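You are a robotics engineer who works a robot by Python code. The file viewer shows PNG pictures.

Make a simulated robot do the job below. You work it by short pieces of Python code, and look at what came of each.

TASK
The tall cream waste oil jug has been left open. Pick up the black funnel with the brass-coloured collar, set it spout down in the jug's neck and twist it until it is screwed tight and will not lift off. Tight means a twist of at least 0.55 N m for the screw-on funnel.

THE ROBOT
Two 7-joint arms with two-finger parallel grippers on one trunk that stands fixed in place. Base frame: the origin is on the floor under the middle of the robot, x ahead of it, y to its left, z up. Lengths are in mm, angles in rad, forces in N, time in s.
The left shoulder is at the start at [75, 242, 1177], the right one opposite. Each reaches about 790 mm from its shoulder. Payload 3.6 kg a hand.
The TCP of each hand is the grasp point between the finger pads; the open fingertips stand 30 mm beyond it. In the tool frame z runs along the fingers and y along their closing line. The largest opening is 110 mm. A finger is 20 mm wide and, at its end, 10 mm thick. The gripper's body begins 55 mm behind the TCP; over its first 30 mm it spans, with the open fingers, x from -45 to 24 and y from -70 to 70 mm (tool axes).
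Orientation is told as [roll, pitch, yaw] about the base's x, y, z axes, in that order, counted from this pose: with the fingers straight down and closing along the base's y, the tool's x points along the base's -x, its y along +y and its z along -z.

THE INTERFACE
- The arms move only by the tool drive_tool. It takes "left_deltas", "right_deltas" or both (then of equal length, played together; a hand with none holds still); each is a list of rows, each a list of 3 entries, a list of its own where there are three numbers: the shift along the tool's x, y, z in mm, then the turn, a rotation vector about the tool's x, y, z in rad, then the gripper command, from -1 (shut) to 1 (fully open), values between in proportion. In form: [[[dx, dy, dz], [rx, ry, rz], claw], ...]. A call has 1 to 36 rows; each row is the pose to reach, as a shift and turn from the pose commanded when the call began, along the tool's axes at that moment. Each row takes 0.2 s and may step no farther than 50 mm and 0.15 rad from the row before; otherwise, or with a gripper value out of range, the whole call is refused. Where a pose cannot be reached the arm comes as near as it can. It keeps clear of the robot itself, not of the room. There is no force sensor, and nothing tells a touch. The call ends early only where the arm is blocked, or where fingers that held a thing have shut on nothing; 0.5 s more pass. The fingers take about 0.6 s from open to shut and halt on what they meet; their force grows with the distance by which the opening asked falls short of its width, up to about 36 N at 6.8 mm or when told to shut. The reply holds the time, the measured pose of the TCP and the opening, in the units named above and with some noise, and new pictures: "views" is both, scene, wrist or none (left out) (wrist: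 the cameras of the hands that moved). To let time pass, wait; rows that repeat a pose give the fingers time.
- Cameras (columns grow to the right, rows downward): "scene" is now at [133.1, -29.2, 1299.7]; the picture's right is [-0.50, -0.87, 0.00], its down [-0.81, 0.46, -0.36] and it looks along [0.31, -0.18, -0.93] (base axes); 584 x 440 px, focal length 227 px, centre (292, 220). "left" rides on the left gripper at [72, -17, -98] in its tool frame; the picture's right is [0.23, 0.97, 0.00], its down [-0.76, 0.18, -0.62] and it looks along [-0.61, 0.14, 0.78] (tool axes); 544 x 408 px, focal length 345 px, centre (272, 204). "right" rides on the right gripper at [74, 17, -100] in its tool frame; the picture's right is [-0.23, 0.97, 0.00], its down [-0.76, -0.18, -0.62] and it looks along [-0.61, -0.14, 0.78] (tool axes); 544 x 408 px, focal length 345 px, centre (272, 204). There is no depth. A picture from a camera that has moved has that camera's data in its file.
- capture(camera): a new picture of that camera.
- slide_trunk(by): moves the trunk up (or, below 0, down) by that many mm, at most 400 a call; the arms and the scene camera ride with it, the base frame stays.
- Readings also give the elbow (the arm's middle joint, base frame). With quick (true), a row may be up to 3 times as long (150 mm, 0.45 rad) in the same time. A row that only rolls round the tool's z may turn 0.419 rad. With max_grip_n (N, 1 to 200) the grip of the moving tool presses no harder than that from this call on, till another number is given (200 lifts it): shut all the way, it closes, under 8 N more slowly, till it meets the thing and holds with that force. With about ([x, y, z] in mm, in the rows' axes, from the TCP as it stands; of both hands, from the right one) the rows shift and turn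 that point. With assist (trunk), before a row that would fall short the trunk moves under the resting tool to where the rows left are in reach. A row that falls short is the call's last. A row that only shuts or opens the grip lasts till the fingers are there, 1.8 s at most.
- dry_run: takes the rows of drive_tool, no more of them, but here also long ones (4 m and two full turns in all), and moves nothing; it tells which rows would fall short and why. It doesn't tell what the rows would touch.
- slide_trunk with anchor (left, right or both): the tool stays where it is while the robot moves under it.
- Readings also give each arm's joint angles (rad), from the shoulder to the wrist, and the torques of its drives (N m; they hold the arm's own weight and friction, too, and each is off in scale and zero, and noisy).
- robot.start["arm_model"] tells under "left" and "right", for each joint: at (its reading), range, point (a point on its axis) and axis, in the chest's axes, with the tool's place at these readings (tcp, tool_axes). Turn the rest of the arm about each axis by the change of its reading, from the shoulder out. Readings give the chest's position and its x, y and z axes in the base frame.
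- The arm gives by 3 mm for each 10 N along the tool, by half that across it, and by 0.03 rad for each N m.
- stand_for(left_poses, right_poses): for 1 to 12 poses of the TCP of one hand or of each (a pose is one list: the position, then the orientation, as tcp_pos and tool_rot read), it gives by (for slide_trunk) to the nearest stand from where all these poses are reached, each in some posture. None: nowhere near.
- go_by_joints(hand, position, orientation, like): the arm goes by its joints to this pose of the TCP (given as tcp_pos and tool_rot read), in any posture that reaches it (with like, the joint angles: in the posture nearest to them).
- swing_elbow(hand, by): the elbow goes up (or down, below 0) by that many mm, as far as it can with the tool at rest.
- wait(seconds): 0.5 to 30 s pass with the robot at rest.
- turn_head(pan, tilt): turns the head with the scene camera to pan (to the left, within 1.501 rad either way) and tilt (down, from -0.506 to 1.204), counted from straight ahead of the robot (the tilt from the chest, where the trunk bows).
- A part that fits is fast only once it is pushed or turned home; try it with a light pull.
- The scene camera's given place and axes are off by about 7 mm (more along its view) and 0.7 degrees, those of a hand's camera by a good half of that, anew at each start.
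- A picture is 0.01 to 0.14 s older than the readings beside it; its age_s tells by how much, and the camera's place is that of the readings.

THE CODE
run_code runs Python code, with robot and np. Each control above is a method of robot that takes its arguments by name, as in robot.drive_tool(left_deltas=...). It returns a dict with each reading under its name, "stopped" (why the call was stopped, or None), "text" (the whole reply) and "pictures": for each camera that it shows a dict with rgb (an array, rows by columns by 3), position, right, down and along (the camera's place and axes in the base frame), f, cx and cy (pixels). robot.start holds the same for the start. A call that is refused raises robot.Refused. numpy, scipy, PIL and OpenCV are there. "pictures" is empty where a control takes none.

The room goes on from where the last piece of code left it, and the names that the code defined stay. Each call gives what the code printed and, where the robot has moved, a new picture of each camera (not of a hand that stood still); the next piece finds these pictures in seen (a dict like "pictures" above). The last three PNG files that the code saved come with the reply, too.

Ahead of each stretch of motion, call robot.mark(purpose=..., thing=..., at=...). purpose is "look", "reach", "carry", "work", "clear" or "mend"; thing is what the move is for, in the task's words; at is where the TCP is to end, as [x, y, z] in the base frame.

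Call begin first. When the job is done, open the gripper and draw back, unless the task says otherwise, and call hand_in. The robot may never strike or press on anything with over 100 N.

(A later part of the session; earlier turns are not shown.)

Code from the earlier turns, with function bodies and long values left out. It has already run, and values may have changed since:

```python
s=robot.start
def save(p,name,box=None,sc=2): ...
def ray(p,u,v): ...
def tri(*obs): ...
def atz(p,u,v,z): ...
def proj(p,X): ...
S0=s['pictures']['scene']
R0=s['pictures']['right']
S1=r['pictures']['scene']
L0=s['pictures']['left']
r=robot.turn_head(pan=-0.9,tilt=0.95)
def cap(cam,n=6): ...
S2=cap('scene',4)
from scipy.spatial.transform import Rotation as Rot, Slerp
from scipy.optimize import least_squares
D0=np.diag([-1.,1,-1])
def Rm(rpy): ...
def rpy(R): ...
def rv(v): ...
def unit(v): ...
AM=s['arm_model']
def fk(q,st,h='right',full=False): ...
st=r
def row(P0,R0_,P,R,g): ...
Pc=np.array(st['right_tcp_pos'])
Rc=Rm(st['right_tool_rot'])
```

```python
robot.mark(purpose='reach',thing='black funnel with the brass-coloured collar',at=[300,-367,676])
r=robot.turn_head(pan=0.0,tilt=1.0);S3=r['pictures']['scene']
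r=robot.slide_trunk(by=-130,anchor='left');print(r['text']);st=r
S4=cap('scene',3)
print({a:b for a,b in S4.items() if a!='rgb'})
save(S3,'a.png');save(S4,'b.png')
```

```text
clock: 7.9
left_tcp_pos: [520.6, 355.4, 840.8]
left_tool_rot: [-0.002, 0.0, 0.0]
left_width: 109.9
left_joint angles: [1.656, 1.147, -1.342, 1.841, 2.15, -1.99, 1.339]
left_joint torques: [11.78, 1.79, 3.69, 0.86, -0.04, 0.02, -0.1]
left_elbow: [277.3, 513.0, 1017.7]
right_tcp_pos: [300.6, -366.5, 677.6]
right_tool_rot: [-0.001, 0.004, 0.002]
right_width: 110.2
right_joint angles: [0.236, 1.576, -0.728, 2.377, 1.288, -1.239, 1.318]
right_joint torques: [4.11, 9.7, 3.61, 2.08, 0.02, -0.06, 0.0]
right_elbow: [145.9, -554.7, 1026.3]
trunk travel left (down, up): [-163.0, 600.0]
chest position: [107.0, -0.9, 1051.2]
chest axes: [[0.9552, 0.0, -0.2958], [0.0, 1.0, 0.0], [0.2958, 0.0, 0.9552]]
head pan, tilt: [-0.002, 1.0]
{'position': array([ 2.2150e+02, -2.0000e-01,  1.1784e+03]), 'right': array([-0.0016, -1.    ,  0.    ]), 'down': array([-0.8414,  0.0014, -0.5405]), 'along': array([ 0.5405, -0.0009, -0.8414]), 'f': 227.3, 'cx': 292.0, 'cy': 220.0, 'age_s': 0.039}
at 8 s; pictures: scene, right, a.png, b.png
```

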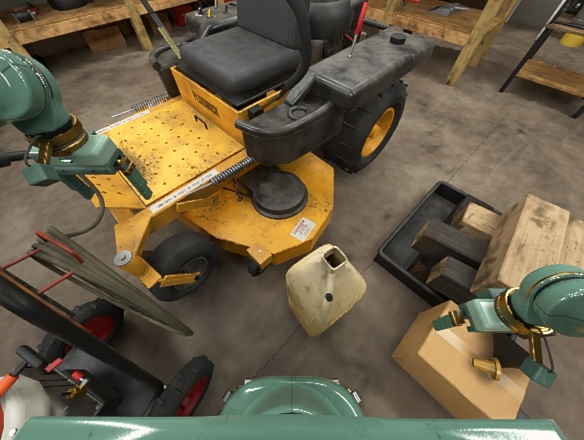

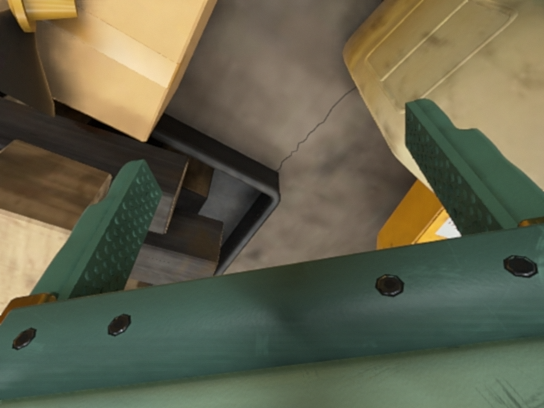

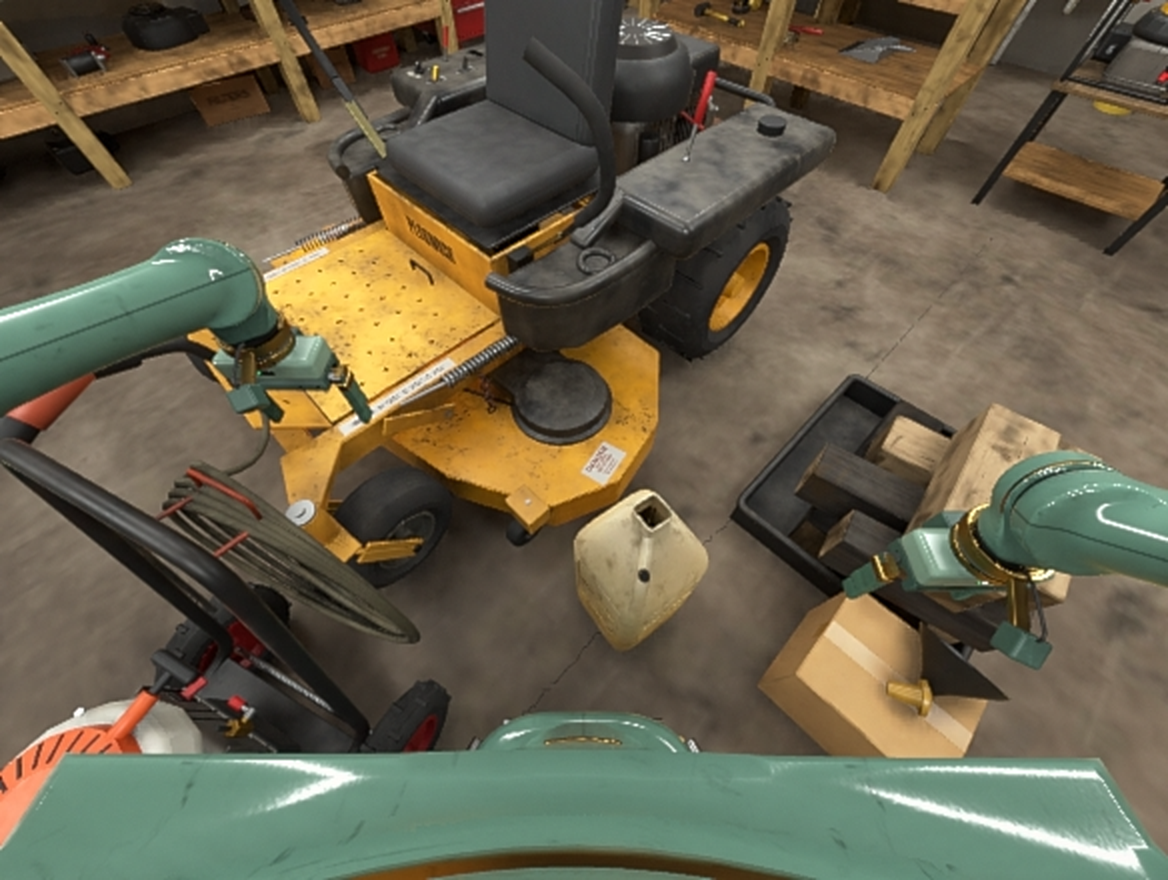

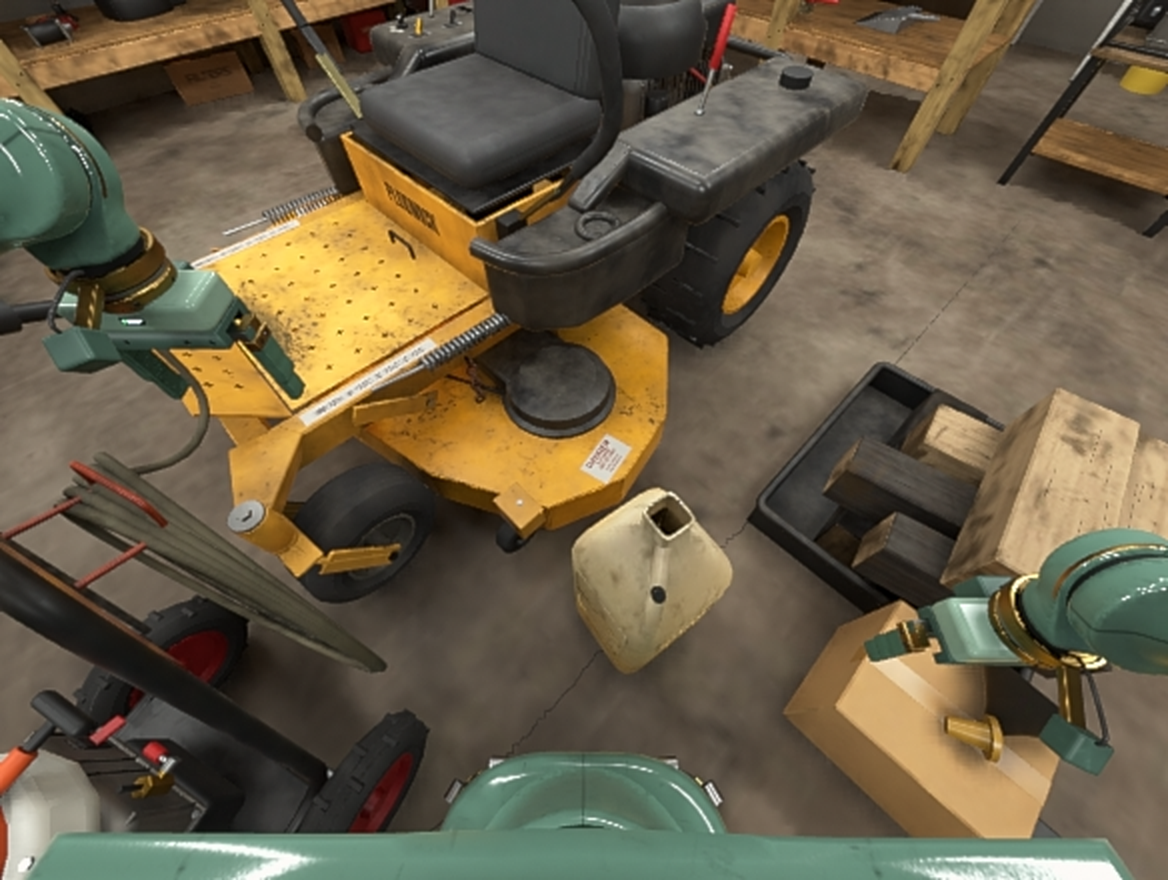

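```python
print('hook',tri((S3,130,259),(S4,82,262),(S1,140+566/6,110+553/6)))
print('hook2',tri((S3,123,268),(S4,72,274),(S1,140+524/6,110+576/6)))
print('cap',tri((S3,150,256),(S4,123,258.5)))
print('handle',tri((S3,105,285),(S4,20,303),(S1,212.5,210)))
for z in (800,850,900,950):
    a=atz(S1,212,208,z);b=atz(S1,177,137,z)
    print(z,proj(S3,a),proj(S3,b),proj(S4,a),proj(S4,b))
R1=cap('right',3)
save(R1,'a.png',(0,0,200,150),6)
save(S3,'b.png',(420,290,520,380),10)
save(S4,'c.png',(450,315,570,405),10)
```

```text
hook (array([411.8, 456.4, 712.8]), [1.0, 0.8, 0.8])
hook2 (array([385.5, 464.3, 713.4]), [1.9, 0.6, 1.4])
cap (array([534.3, 579.9, 450.7]), [1.4, 1.4])
handle (array([301.7, 396.2, 835.9]), [2.1, 2.7, 4.6])
800 [103.03468768 280.18461474] [  7.10788396 224.41016585] [ 27.66912045 293.42262166] [-86.19773635 216.97826581]
850 [100.7714836  280.80481131] [  5.04186149 224.8440307 ] [ 12.26311422 296.45339709] [-103.09569777  216.45808933]
900 [ 97.97593975 281.52405107] [  2.48352498 225.42446516] [ -8.97026797 300.55529853] [-125.98251732  215.80986793]
950 [ 94.36738615 282.50634468] [ -0.80786721 226.12169955] [-40.30177122 306.70127015] [-158.73613837  214.81373258]
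at 8 s; pictures: a.png, b.png, c.png
```

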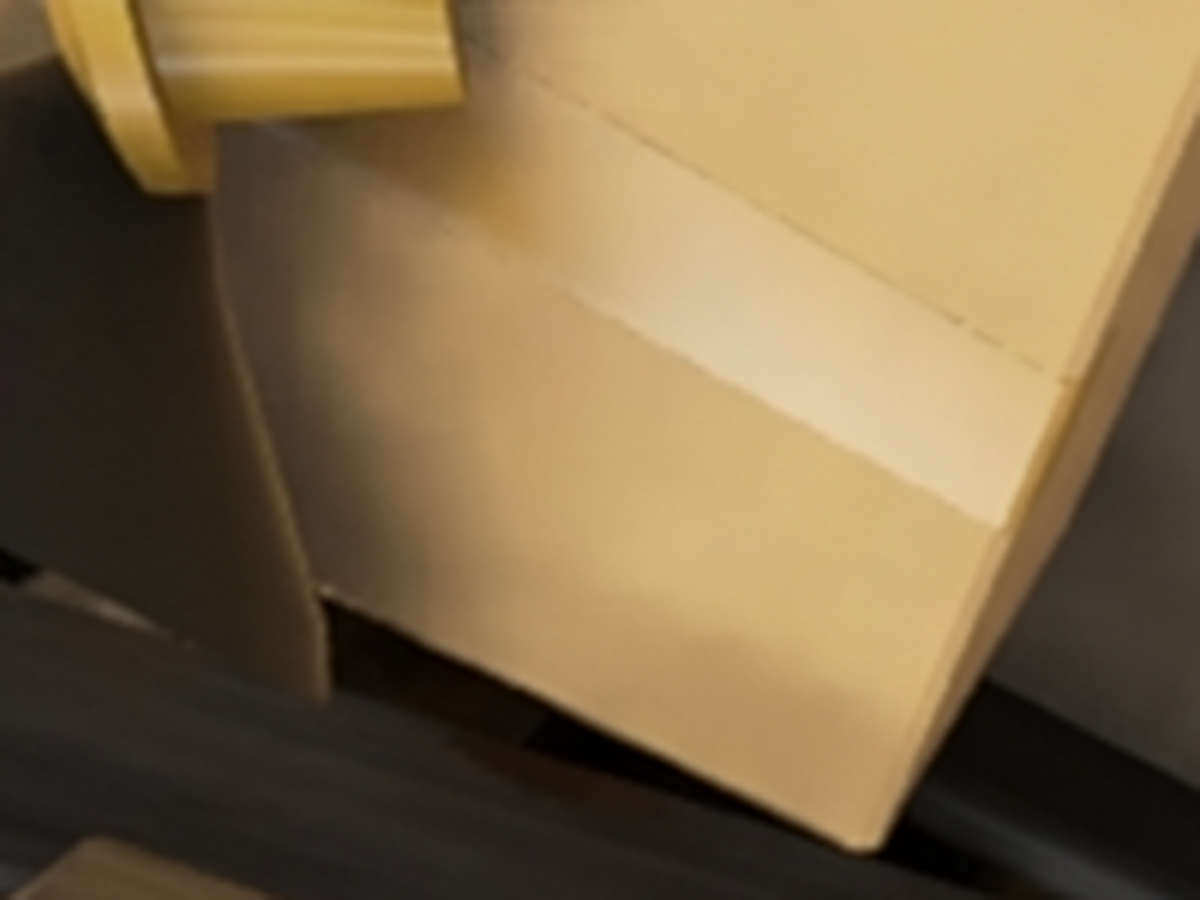

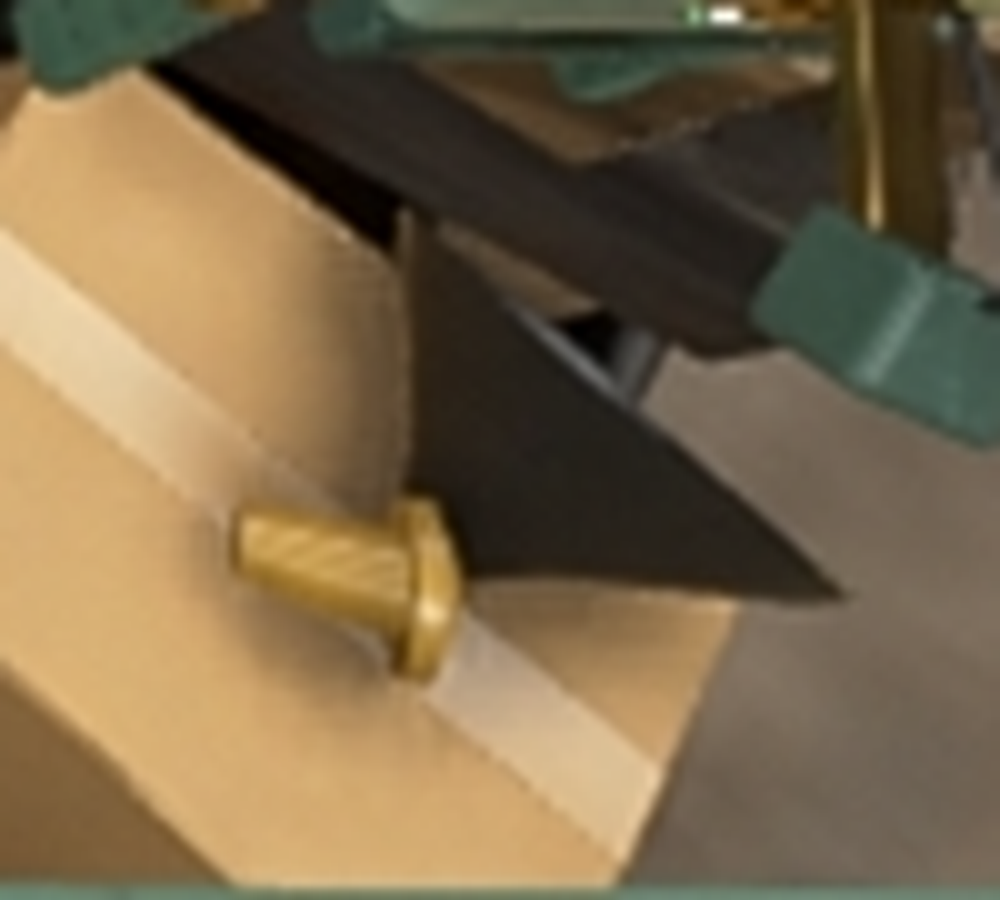

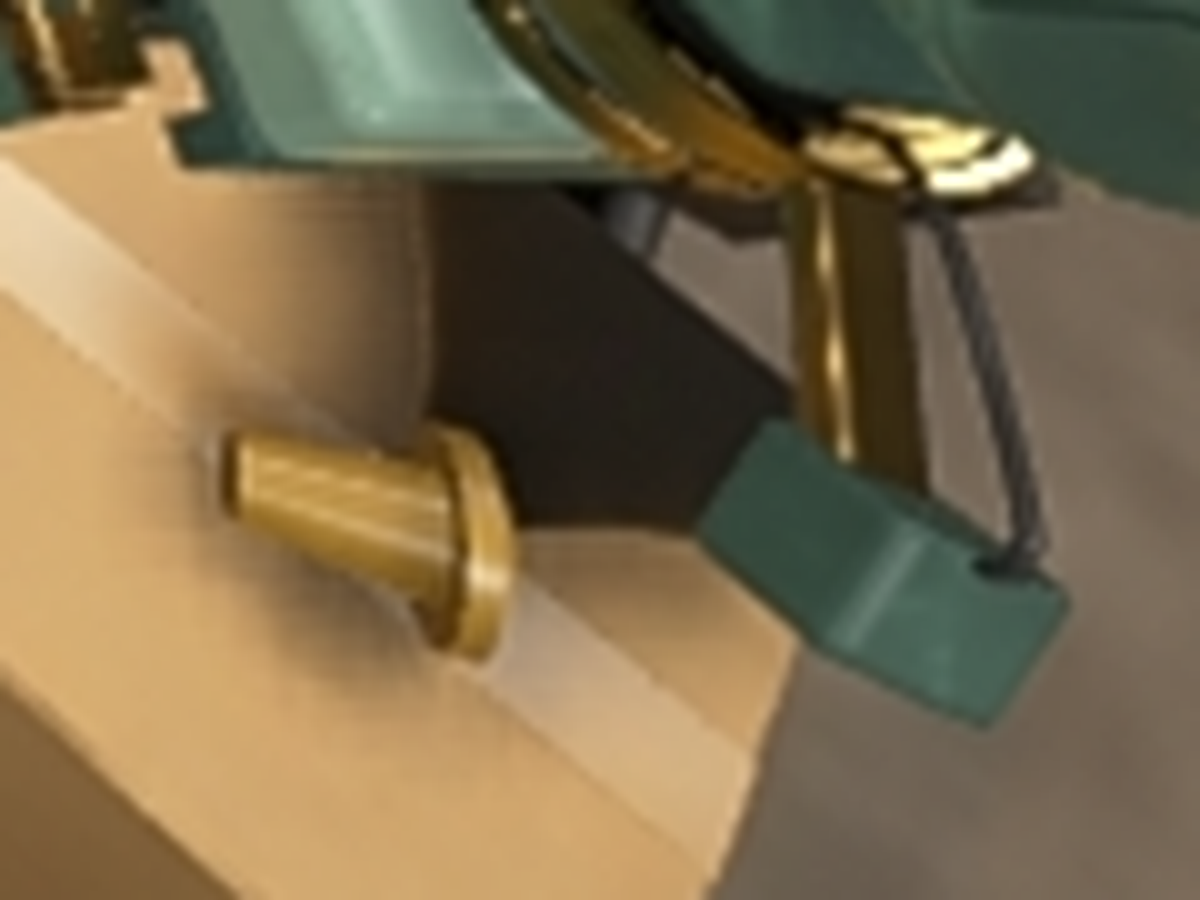

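```python
from scipy.spatial import ConvexHull
import cv2
print('box far-left corner',tri((S0,362,192.3),(S1,494.5,411),(S2,310.5,239.5),(R0,164,110.5),(R1,145,142)))
print('box near-left corner',tri((S1,426,427),(S3,396,339),(S4,417.5,351.5)), atz(S4,392.5,356,0),atz(S3,379.5,343,0),atz(S1,399.5,415,0))
for z in (250,265,280):print(z,atz(S4,417.5,351.5,z),atz(S3,396,339,z))
print('rim end',tri((S2,334,233.75),(S3,460.5,310.5),(R0,547/6,515/6),(R1,55,700/6)))
print('tip',tri((S2,300+522/12,210+622/12),(S3,443.8,344.3),(S4,473.2,362.5)))
print('neck',tri((S0,265.3,202.7),(S1,396,296.5),(S2,218.8,285.5),(S3,326,256),(S4,334.7,258.5)))
def circ(c,n,rad,N=48):
    n=unit(n);a=unit(np.cross(n,[0.3,0.2,1.0]));b=np.cross(n,a);t=np.linspace(0,2*np.pi,N,endpoint=False)
    return np.array(c)+rad*(np.outer(np.cos(t),a)+np.outer(np.sin(t),b))
def sph(az,el):return np.array([np.cos(el)*np.cos(az),np.cos(el)*np.sin(az),np.sin(el)])
def parts(x):
    c=x[:3];a=sph(x[3],x[4]);b=sph(x[5],x[6]);Ls,r0,r1,rc,tc,hn,rn,H,Rr=x[7:16]
    n=c+a*hn
    return dict(spout=np.vstack([circ(c-a*Ls,a,r0),circ(c,a,r1)]),collar=np.vstack([circ(c,a,rc),circ(c+a*tc,a,rc)]),bowl=np.vstack([circ(n,b,rn),circ(n+b*H,b,Rr)]))
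def sd(p,X,uv):
    e=ConvexHull(proj(p,X)).equations
    return (np.array(uv)@e[:,:2].T+e[:,2]).max(1)
def cr(o,sc,l):return np.array(l)/sc+np.array(o)
OBS=[(S3,'spout',cr((420,290),10,[(232,545),(240,510),(240,574),(320,512),(380,518),(310,605),(380,635)])),
(S3,'collar',cr((420,290),10,[(420,495),(415,682),(462,590),(445,525),(445,655),(397,665),(398,510)])),
(S3,'bowl',cr((420,290),10,[(403,207),(848,598),(402,300),(405,400),(600,578),(700,590),(500,290),(700,460)])),
(S4,'spout',cr((450,315),10,[(222,475),(235,433),(235,517),(330,447),(400,457),(320,560),(400,598)])),
(S4,'collar',cr((450,315),10,[(450,422),(472,662),(515,550),(497,470),(503,630),(432,640)])),
(S4,'bowl',cr((450,315),10,[(420,200),(428,330),(600,530),(680,537),(570,195),(770,380)])),
(S2,'spout',cr((300,210),12,[(507,600),(540,645),(550,555),(600,612)])),
(S2,'collar',cr((300,210),12,[(585,472),(680,600),(660,520)])),
(S2,'bowl',cr((300,210),12,[(408,285),(822,278),(490,380),(730,400),(740,275)])),
(R0,'bowl',cr((0,0),6,[(547,513),(520,330),(490,200),(100,255),(300,388),(50,22)])),
(R0,'collar',cr((0,0),6,[(425,76),(468,76),(385,5)])),
(R0,'spout',cr((0,0),6,[(500,20),(670,10)])),
(R1,'bowl',cr((0,0),6,[(330,700),(290,480),(250,360),(100,595),(200,645)])),
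(R1,'collar',cr((0,0),6,[(145,194),(210,195),(45,5),(90,110)])),
(R1,'spout',cr((0,0),6,[(465,100),(250,120),(452,10),(350,112)]))]
ZB=268
def res(x,obs=None):
    P=parts(x);o=[sd(p,P[k],uv) for p,k,uv in (obs or OBS)]
    o.append([(P['bowl'][:,2].min()-x[16])/1,(min(P['collar'][:,2].min(),P['spout'][:,2].min())-x[16])/1,(x[16]-ZB)/8,(x[12]-15)/10])
    return np.concatenate(o)
x0=np.array([215,-645,300,-1.75,0.25,-0.95,0.4,55,13,20,32,12,15,15,105,87,268.])
f=least_squares(res,x0,x_scale=[1,1,1,.01,.01,.01,.01]+[1]*10);xf=f.x
np.set_printoptions(suppress=True,precision=3,linewidth=150)
print(xf,np.sqrt(np.mean(f.fun**2)))
a=sph(*xf[3:5]);b=sph(*xf[5:7]);print(a,b,np.degrees(np.arccos(a@b)),np.degrees(np.arctan((xf[15]-xf[13])/xf[14])))
print({k:(v.min(0),v.max(0)) for k,v in parts(xf).items()})
```

```text
box far-left corner (array([ 421.6, -585. ,  327.9]), [5.2, 4.7, 4.7, 7.8, 0.9])
box near-left corner (array([ 254.3, -425.2,  287. ]), [5.4, 10.2, 8.1]) [ 258.3 -447.6    0. ] [ 253.7 -446.1    0. ] [ 259.3 -454.5    0. ]
250 [ 264.  -444.4  250. ] [ 249.7 -432.9  250. ]
265 [ 263.3 -437.3  265. ] [ 248.4 -426.8  265. ]
280 [ 262.6 -430.1  280. ] [ 247.  -420.7  280. ]
rim end (array([ 344.2, -665.1,  363.4]), [5.7, 5.1, 8.5, 3.6])
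tip (array([ 228.8, -589.7,  306.4]), [1.9, 3.3, 1.4])
neck (array([ 453.7, -111.3,  635.2]), [1.7, 1.4, 2.0, 1.2, 1.4])
[ 225.535 -667.216  263.834   -1.774    0.169   -0.865    0.456   43.967   22.822   23.407   37.75    14.595   13.638    0.     108.017   92.438
  228.755] 2.1508059249020612
[-0.199 -0.966  0.168] [ 0.583 -0.683  0.44 ] 51.83471346821172 40.55581257517808
{'spout': (array([ 202.597, -673.293,  233.962]), array([ 256.629, -618.836,  286.904])), 'collar': (array([ 185.643, -691.111,  226.627]), array([ 262.529, -657.416,  303.49 ])), 'bowl': (array([ 210.679, -821.59 ,  230.634]), array([ 360.864, -680.386,  396.654]))}
at 8 s; pictures: none, as the robot has not moved
```

```python
def CR(p):
    M=np.stack([p['right'],p['down'],p['along']],1);U,_,V=np.linalg.svd(M);return U@V
def Kp(p):return np.array([[p['f'],0,p['cx']],[0,p['f'],p['cy']],[0,0,1]])
def corr(p,e):
    q=dict(p);M=CR(p);q['position']=p['position']+M@e[3:6];M=M@rv(e[:3]);q['right'],q['down'],q['along']=M.T
    if len(e)>6:q['f']=p['f']*(1+e[6])
    return q
sift=cv2.SIFT_create(contrastThreshold=0.015)
def feats(p,ref,sc=2.,size=(1700,1400)):
    Kv=np.array([[ref['f']*sc,0,size[0]/2],[0,ref['f']*sc,size[1]/2],[0,0,1]])
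    Hh=Kp(p)@CR(p).T@CR(ref)@np.linalg.inv(Kv)   # virtual -> continuous pixel coords
    Hs=np.array([[1,0,-.5],[0,1,-.5],[0,0,1]])@Hh
    g=cv2.cvtColor(p['rgb'],cv2.COLOR_RGB2GRAY);I=p['rgb'].astype(int)
    m=~((I[...,1]>I[...,0]+8));m=cv2.erode(cv2.morphologyEx(m.astype(np.uint8),cv2.MORPH_OPEN,np.ones((15,15),np.uint8)),np.ones((7,7),np.uint8));m[:4]=0;m[-4:]=0;m[:,:4]=0;m[:,-4:]=0
    W=cv2.warpPerspective(g,Hs,size,flags=cv2.INTER_CUBIC|cv2.WARP_INVERSE_MAP);Mw=cv2.warpPerspective(m*255,Hs,size,flags=cv2.INTER_NEAREST|cv2.WARP_INVERSE_MAP)
    k,d=sift.detectAndCompute(W,Mw);uv=np.array([[*q.pt,1] for q in k])-[.25,.25,0];uv=uv@Hh.T
    return uv[:,:2]/uv[:,2:],d
def rays(p,uv):
    d=np.c_[(uv[:,0]-p['cx'])/p['f'],(uv[:,1]-p['cy'])/p['f'],np.ones(len(uv))]@CR(p).T
    return d/np.linalg.norm(d,axis=1)[:,None]
def epi(p,q,u,v):
    B=unit(q['position']-p['position']);d1=rays(p,u);d2=rays(q,v);n=np.cross(B,d1);n2=np.cross(B,d2)
    return (n*d2).sum(1)/np.sqrt((n**2).sum(1)+(n2**2).sum(1))*227
SS=[S0,S1,S2,S3,S4];F=[feats(p,S3) for p in SS];MM=[]
bf=cv2.BFMatcher()
def match(Fa,Fb,p,q,th=6):
    m=[a for a,b in bf.knnMatch(Fa[1],Fb[1],k=2) if a.distance<0.7*b.distance]
    u=Fa[0][[a.queryIdx for a in m]];v=Fb[0][[a.trainIdx for a in m]]
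    k=np.abs(epi(p,q,u,v))<th;return u[k],v[k]
for i in range(5):
    for j in range(i):
        u,v=match(F[i],F[j],SS[i],SS[j]);MM.append((i,j,u,v));print(i,j,len(u),end='; ')
def resS(e):
    C=[corr(p,e) for p in SS]
    return np.concatenate([epi(C[i],C[j],u,v)/0.2 for i,j,u,v in MM]+[e[:3]/0.008,e[3:6]/5]+([e[6:]/0.02] if len(e)>6 else []))
for n in (7,6):
    f=least_squares(resS,np.zeros(n),loss='cauchy',x_scale=([.01]*3+[5]*3+[.01])[:n]);eS=f.x
    print('\n',eS*np.array([1000]*3+[1]*3+[100])[:n],np.median(np.abs(f.fun))*.2,np.median(np.abs(resS(np.zeros(6))))*.2, np.sqrt(np.diag(np.linalg.inv(f.jac.T@f.jac))))
C0,C1,C2,C3,C4=[corr(p,eS) for p in SS]
print('neck',tri((C0,265.3,202.7),(C1,396,296.5),(C2,218.8,285.5),(C3,326,256),(C4,334.7,258.5)))
print('vent',tri((C0,274.9,232),(C1,374,323.5),(C2,238.3,312.5),(C3,321.8,288),(C4,329,297.5)))
print('cap',tri((C3,150,256),(C4,123,258.5),(C0,521/6,240+322/6),(C1,140+634/6,110+586/6)))
print('box',tri((C0,362,192.3),(C1,494.5,411),(C2,310.5,239.5)),tri((C1,426,427),(C4,417.5,351.5)))
```

```text
1 0 344; 2 0 507; 2 1 226; 3 0 586; 3 1 596; 3 2 520; 4 0 496; 4 1 489; 4 2 416; 4 3 810; 
 [ 6.939 -3.893 -4.813  1.312 -0.421 -1.668  0.134] 0.07994805851340873 0.20386835938839873 [0.    0.    0.    0.152 0.344 0.765 0.001]

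 [ 6.683 -3.952 -4.928  1.296 -0.73  -0.162] 0.08115398203788493 0.20386835938839873 [0.    0.    0.    0.151 0.319 0.443]
neck (array([ 475.9, -116.7,  599.7]), [0.7, 0.8, 0.9, 1.6, 1.6])
vent (array([ 383. , -101.2,  548.4]), [0.4, 0.7, 0.6, 1.0, 0.6])
cap (array([528. , 565.6, 474. ]), [2.6, 2.1, 0.7, 0.9])
box (array([ 435.1, -595.4,  308.9]), [1.3, 0.6, 1.2]) (array([ 277.1, -479. ,  175.2]), [1.7, 1.7])
at 8 s; pictures: none, as the robot has not moved
```

```python
print('block top far',tri((C4,529,194),(C3,497,202)))
print('block near low corner',tri((R0,56,106),(R1,18,140)), tri((R0,135,138),(R1,111,175)))
print('dark beam',tri((R0,199,129),(R1,188,157)),tri((R0,180,192),(R1,164,232),(C4,448,256.5)))
print('box corner',tri((R0,164.5,110),(R1,145,142)),'tray',tri((R0,277,168),(R1,279,199)))
print('rim end',tri((R0,547/6,515/6),(R1,55,700/6)))
print(atz(R0,110,178,500),atz(R0,10,143,500))
def camtool(p,stt,h='right'):
    R=Rm(stt[h+'_tool_rot']);return R.T@(p['position']-np.array(stt[h+'_tcp_pos'])),R.T@CR(p)
CT={'right':camtool(R0,s),'left':camtool(L0,s,'left')};print(CT)
def vcam(P,R,h='right'):
    t,M=CT[h];M=R@M;return dict(position=np.array(P)+R@t,right=M[:,0],down=M[:,1],along=M[:,2],f=345.4,cx=272.,cy=204.)
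pts=np.array([[229,-590,306],[215,-640,325],[344,-665,363],[208,-772,363],[255,-680,445]])
for P,o in(([255,-670,640],[0,0.25,0.64]),([265,-660,640],[-0.05,0.35,0.64]),([270,-640,640],[-0.1,0.4,0.64])):
    print(proj(vcam(P,Rm(o)),pts).round().tolist())
print(st['right_tcp_pos'],st['right_tool_rot'])
```

```text
block top far (array([ 829.9, -980.8,  447.4]), [1.5, 1.5])
block near low corner (array([ 390.2, -804.6,  282.2]), [0.7, 0.7]) (array([ 478.3, -683.4,  296.6]), [0.6, 0.6])
dark beam (array([ 551.3, -604.8,  149.1]), [1.6, 1.6]) (array([ 612.5, -644.4,  307.3]), [2.9, 2.6, 0.7])
box corner (array([ 447.7, -615.8,  266.9]), [1.0, 1.0]) tray (array([ 702.7, -445.1,  148.3]), [0.9, 0.9])
rim end (array([ 365.4, -709.8,  298.9]), [1.0, 1.0])
[ 444.8 -635.8  500. ] [ 364.3 -735.9  500. ]
{'right': (array([  73.567,   17.646, -100.871]), array([[-0.228, -0.76 , -0.608],
       [ 0.974, -0.179, -0.141],
       [-0.002, -0.624,  0.781]])), 'left': (array([ 72.1  , -17.896, -97.964]), array([[ 0.226, -0.762, -0.607],
       [ 0.974,  0.175,  0.143],
       [-0.002, -0.624,  0.781]]))}
[[354.0, 96.0], [324.0, 69.0], [258.0, 167.0], [213.0, 7.0], [273.0, 102.0]]
[[367.0, 111.0], [338.0, 82.0], [268.0, 177.0], [231.0, 19.0], [283.0, 106.0]]
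[[370.0, 113.0], [340.0, 83.0], [267.0, 174.0], [234.0, 17.0], [278.0, 99.0]]
[300.6, -366.5, 677.6] [-0.001, 0.004, 0.002]
at 8 s; pictures: none, as the robot has not moved
```

```python
def cur(h='right'):return np.array(st[h+'_tcp_pos']),Rm(st[h+'_tool_rot'])
def ease(n):
    t=np.arange(1,n+1)/n;return 0.4*t+0.6*(3*t**2-2*t**3)
def seg(P0,R0_,P1,R1_,g0,g1,v=40,w=0.12,n=None):
    P0=np.array(P0,float);P1=np.array(P1,float);k=Rot.from_matrix(R0_.T@R1_).as_rotvec()
    n=n or int(max(1,np.ceil(1.3*max(np.linalg.norm(P1-P0)/v,np.linalg.norm(k)/w))))
    return [(P0+(P1-P0)*t,R0_@rv(k*t),g0+(g1-g0)*t) for t in ease(n)]
def rows(path,h='right',frm=None):
    P0,R0_=frm or cur(h);return [row(P0,R0_,*p) for p in path]
def show(r,h='right'):
    print(r['stopped'],r['clock'],{k[len(h)+1:]:r[k] for k in r if k.startswith(h+'_')},r.get('chest position'))
path=seg(*cur(),[250,-670,660],Rm([0,0.28,0.64]),1,1,v=45)
d=robot.dry_run(right_deltas=rows(path));print(d['text'])
if 'short' not in d['text']:
    robot.mark(purpose='reach',thing='black funnel with the brass-coloured collar',at=[250,-670,660])
    st=robot.drive_tool(right_deltas=rows(path));show(st)
    R2=cap('right',3);S5=cap('scene',3);st2=st
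    save(R2,'a.png',(150,0,420,220),4)
```

```text
every row is in reach
None 10.0 {'tcp_pos': [249.2, -671.6, 659.4], 'tool_rot': [0.0, 0.273, 0.635], 'width': 110.2, 'joint angles': [0.227, 1.758, -0.969, 1.517, 1.897, -0.876, -0.522], 'joint torques': [3.4, 15.07, 3.27, -2.62, -0.16, -0.23, 0.08], 'elbow': [145.6, -551.8, 1078.0]} [107.4, -1.0, 1050.7]
at 10 s; pictures: scene, right, a.png
```

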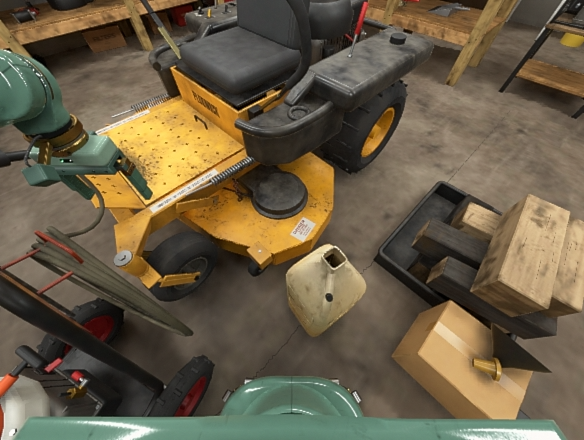

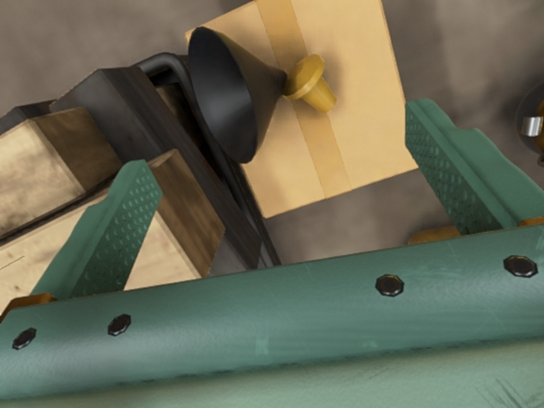

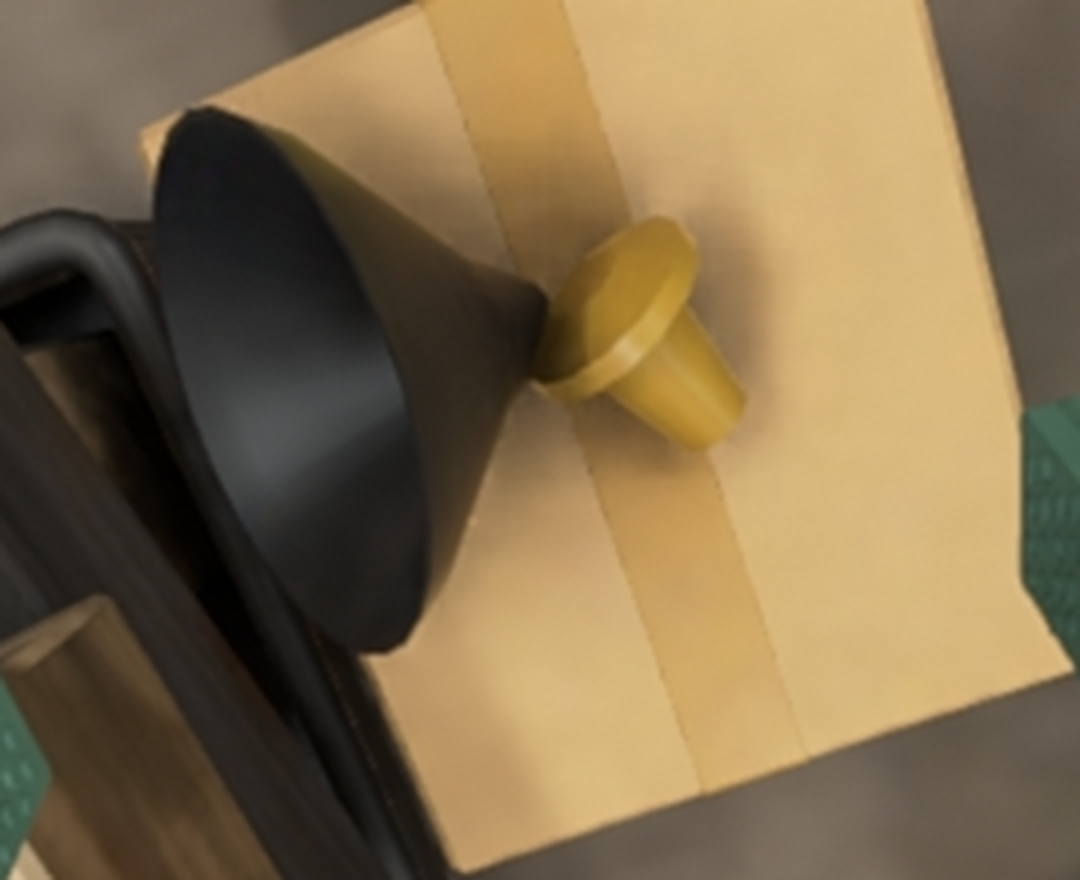

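```python
R2=cap('right',10);S5=cap('scene',8)
def gam(p,g=0.6):return (255*(p['rgb']/255.)**g).astype(np.uint8)
save(gam(R2,.8),'a.png',(255,40,355,130),12)
save(gam(S5,.7),'b.png',(460,310,560,395),12)
save(gam(R2,.5),'c.png',(170,15,350,175),6)
```

```text
at 10 s; pictures: a.png, b.png, c.png
```

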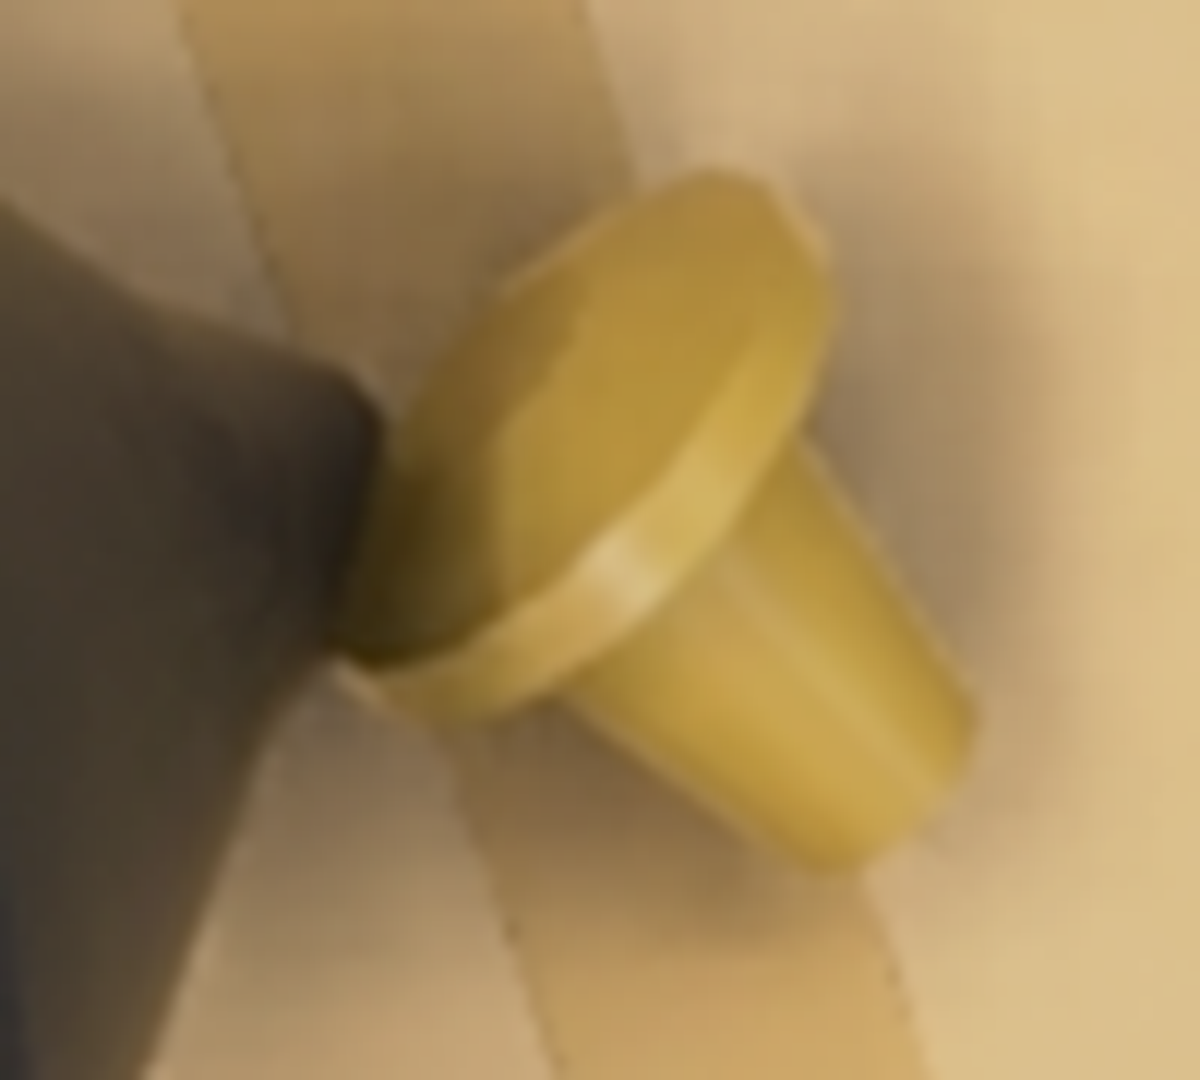

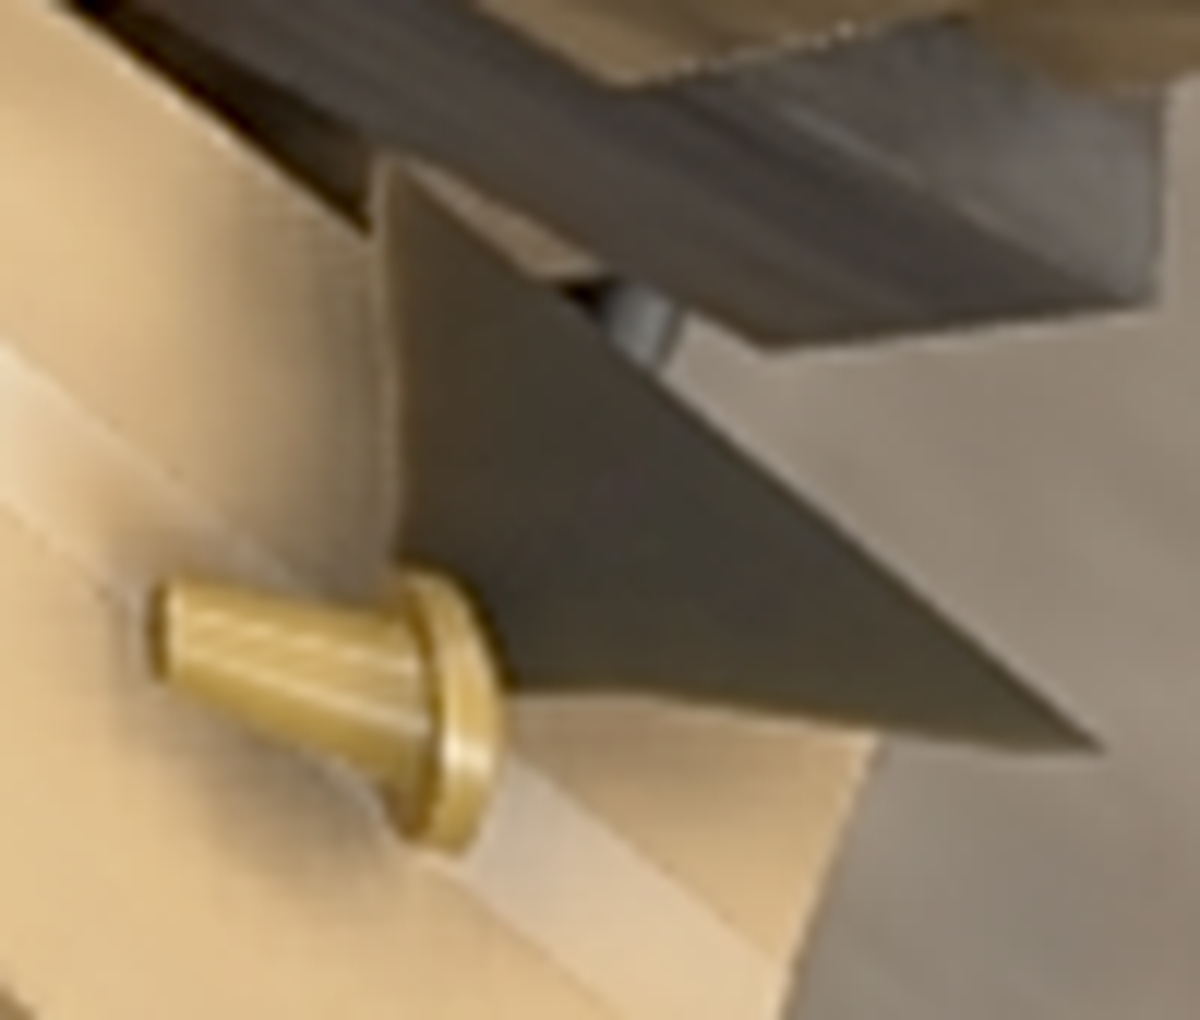

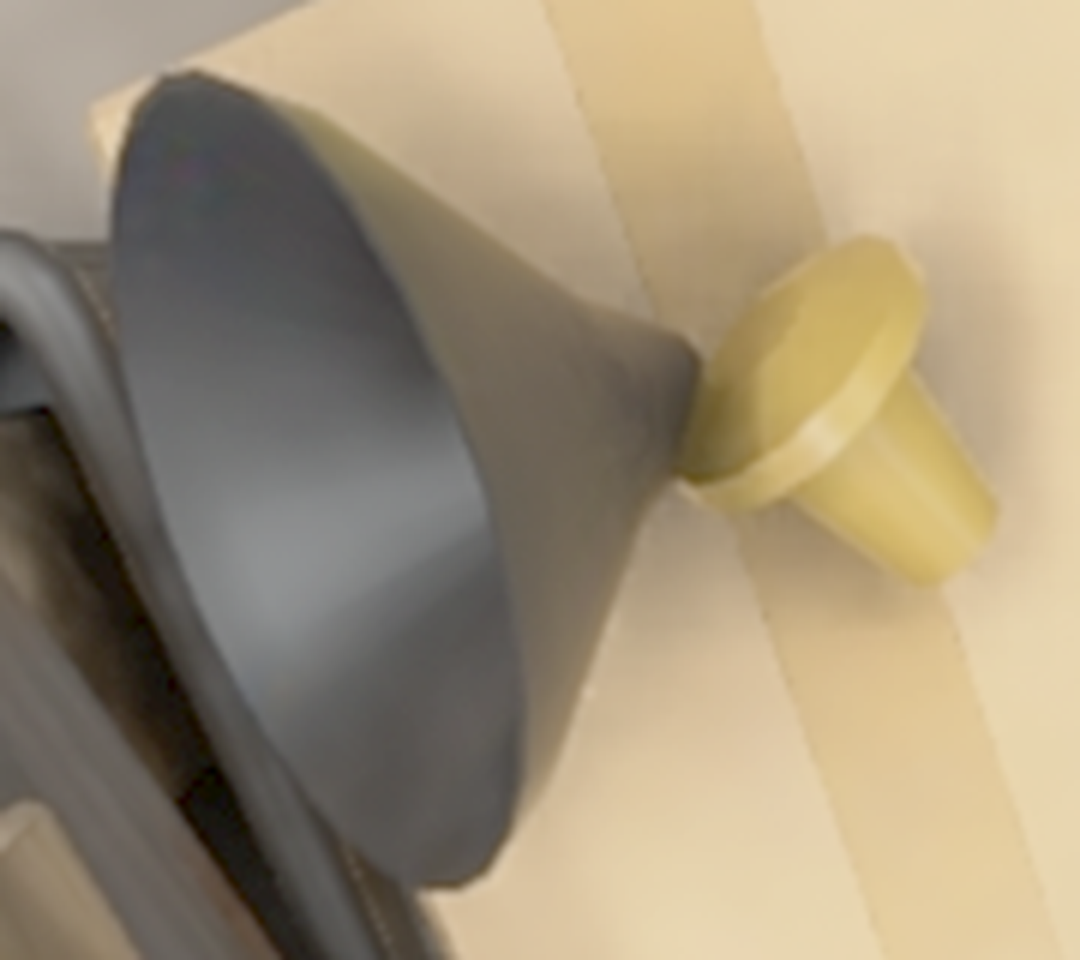

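```python
save(S5,'a.png',(385,290,560,425),7)
save(R2,'b.png',(160,0,430,230),5)
```

```text
at 10 s; pictures: a.png, b.png
```

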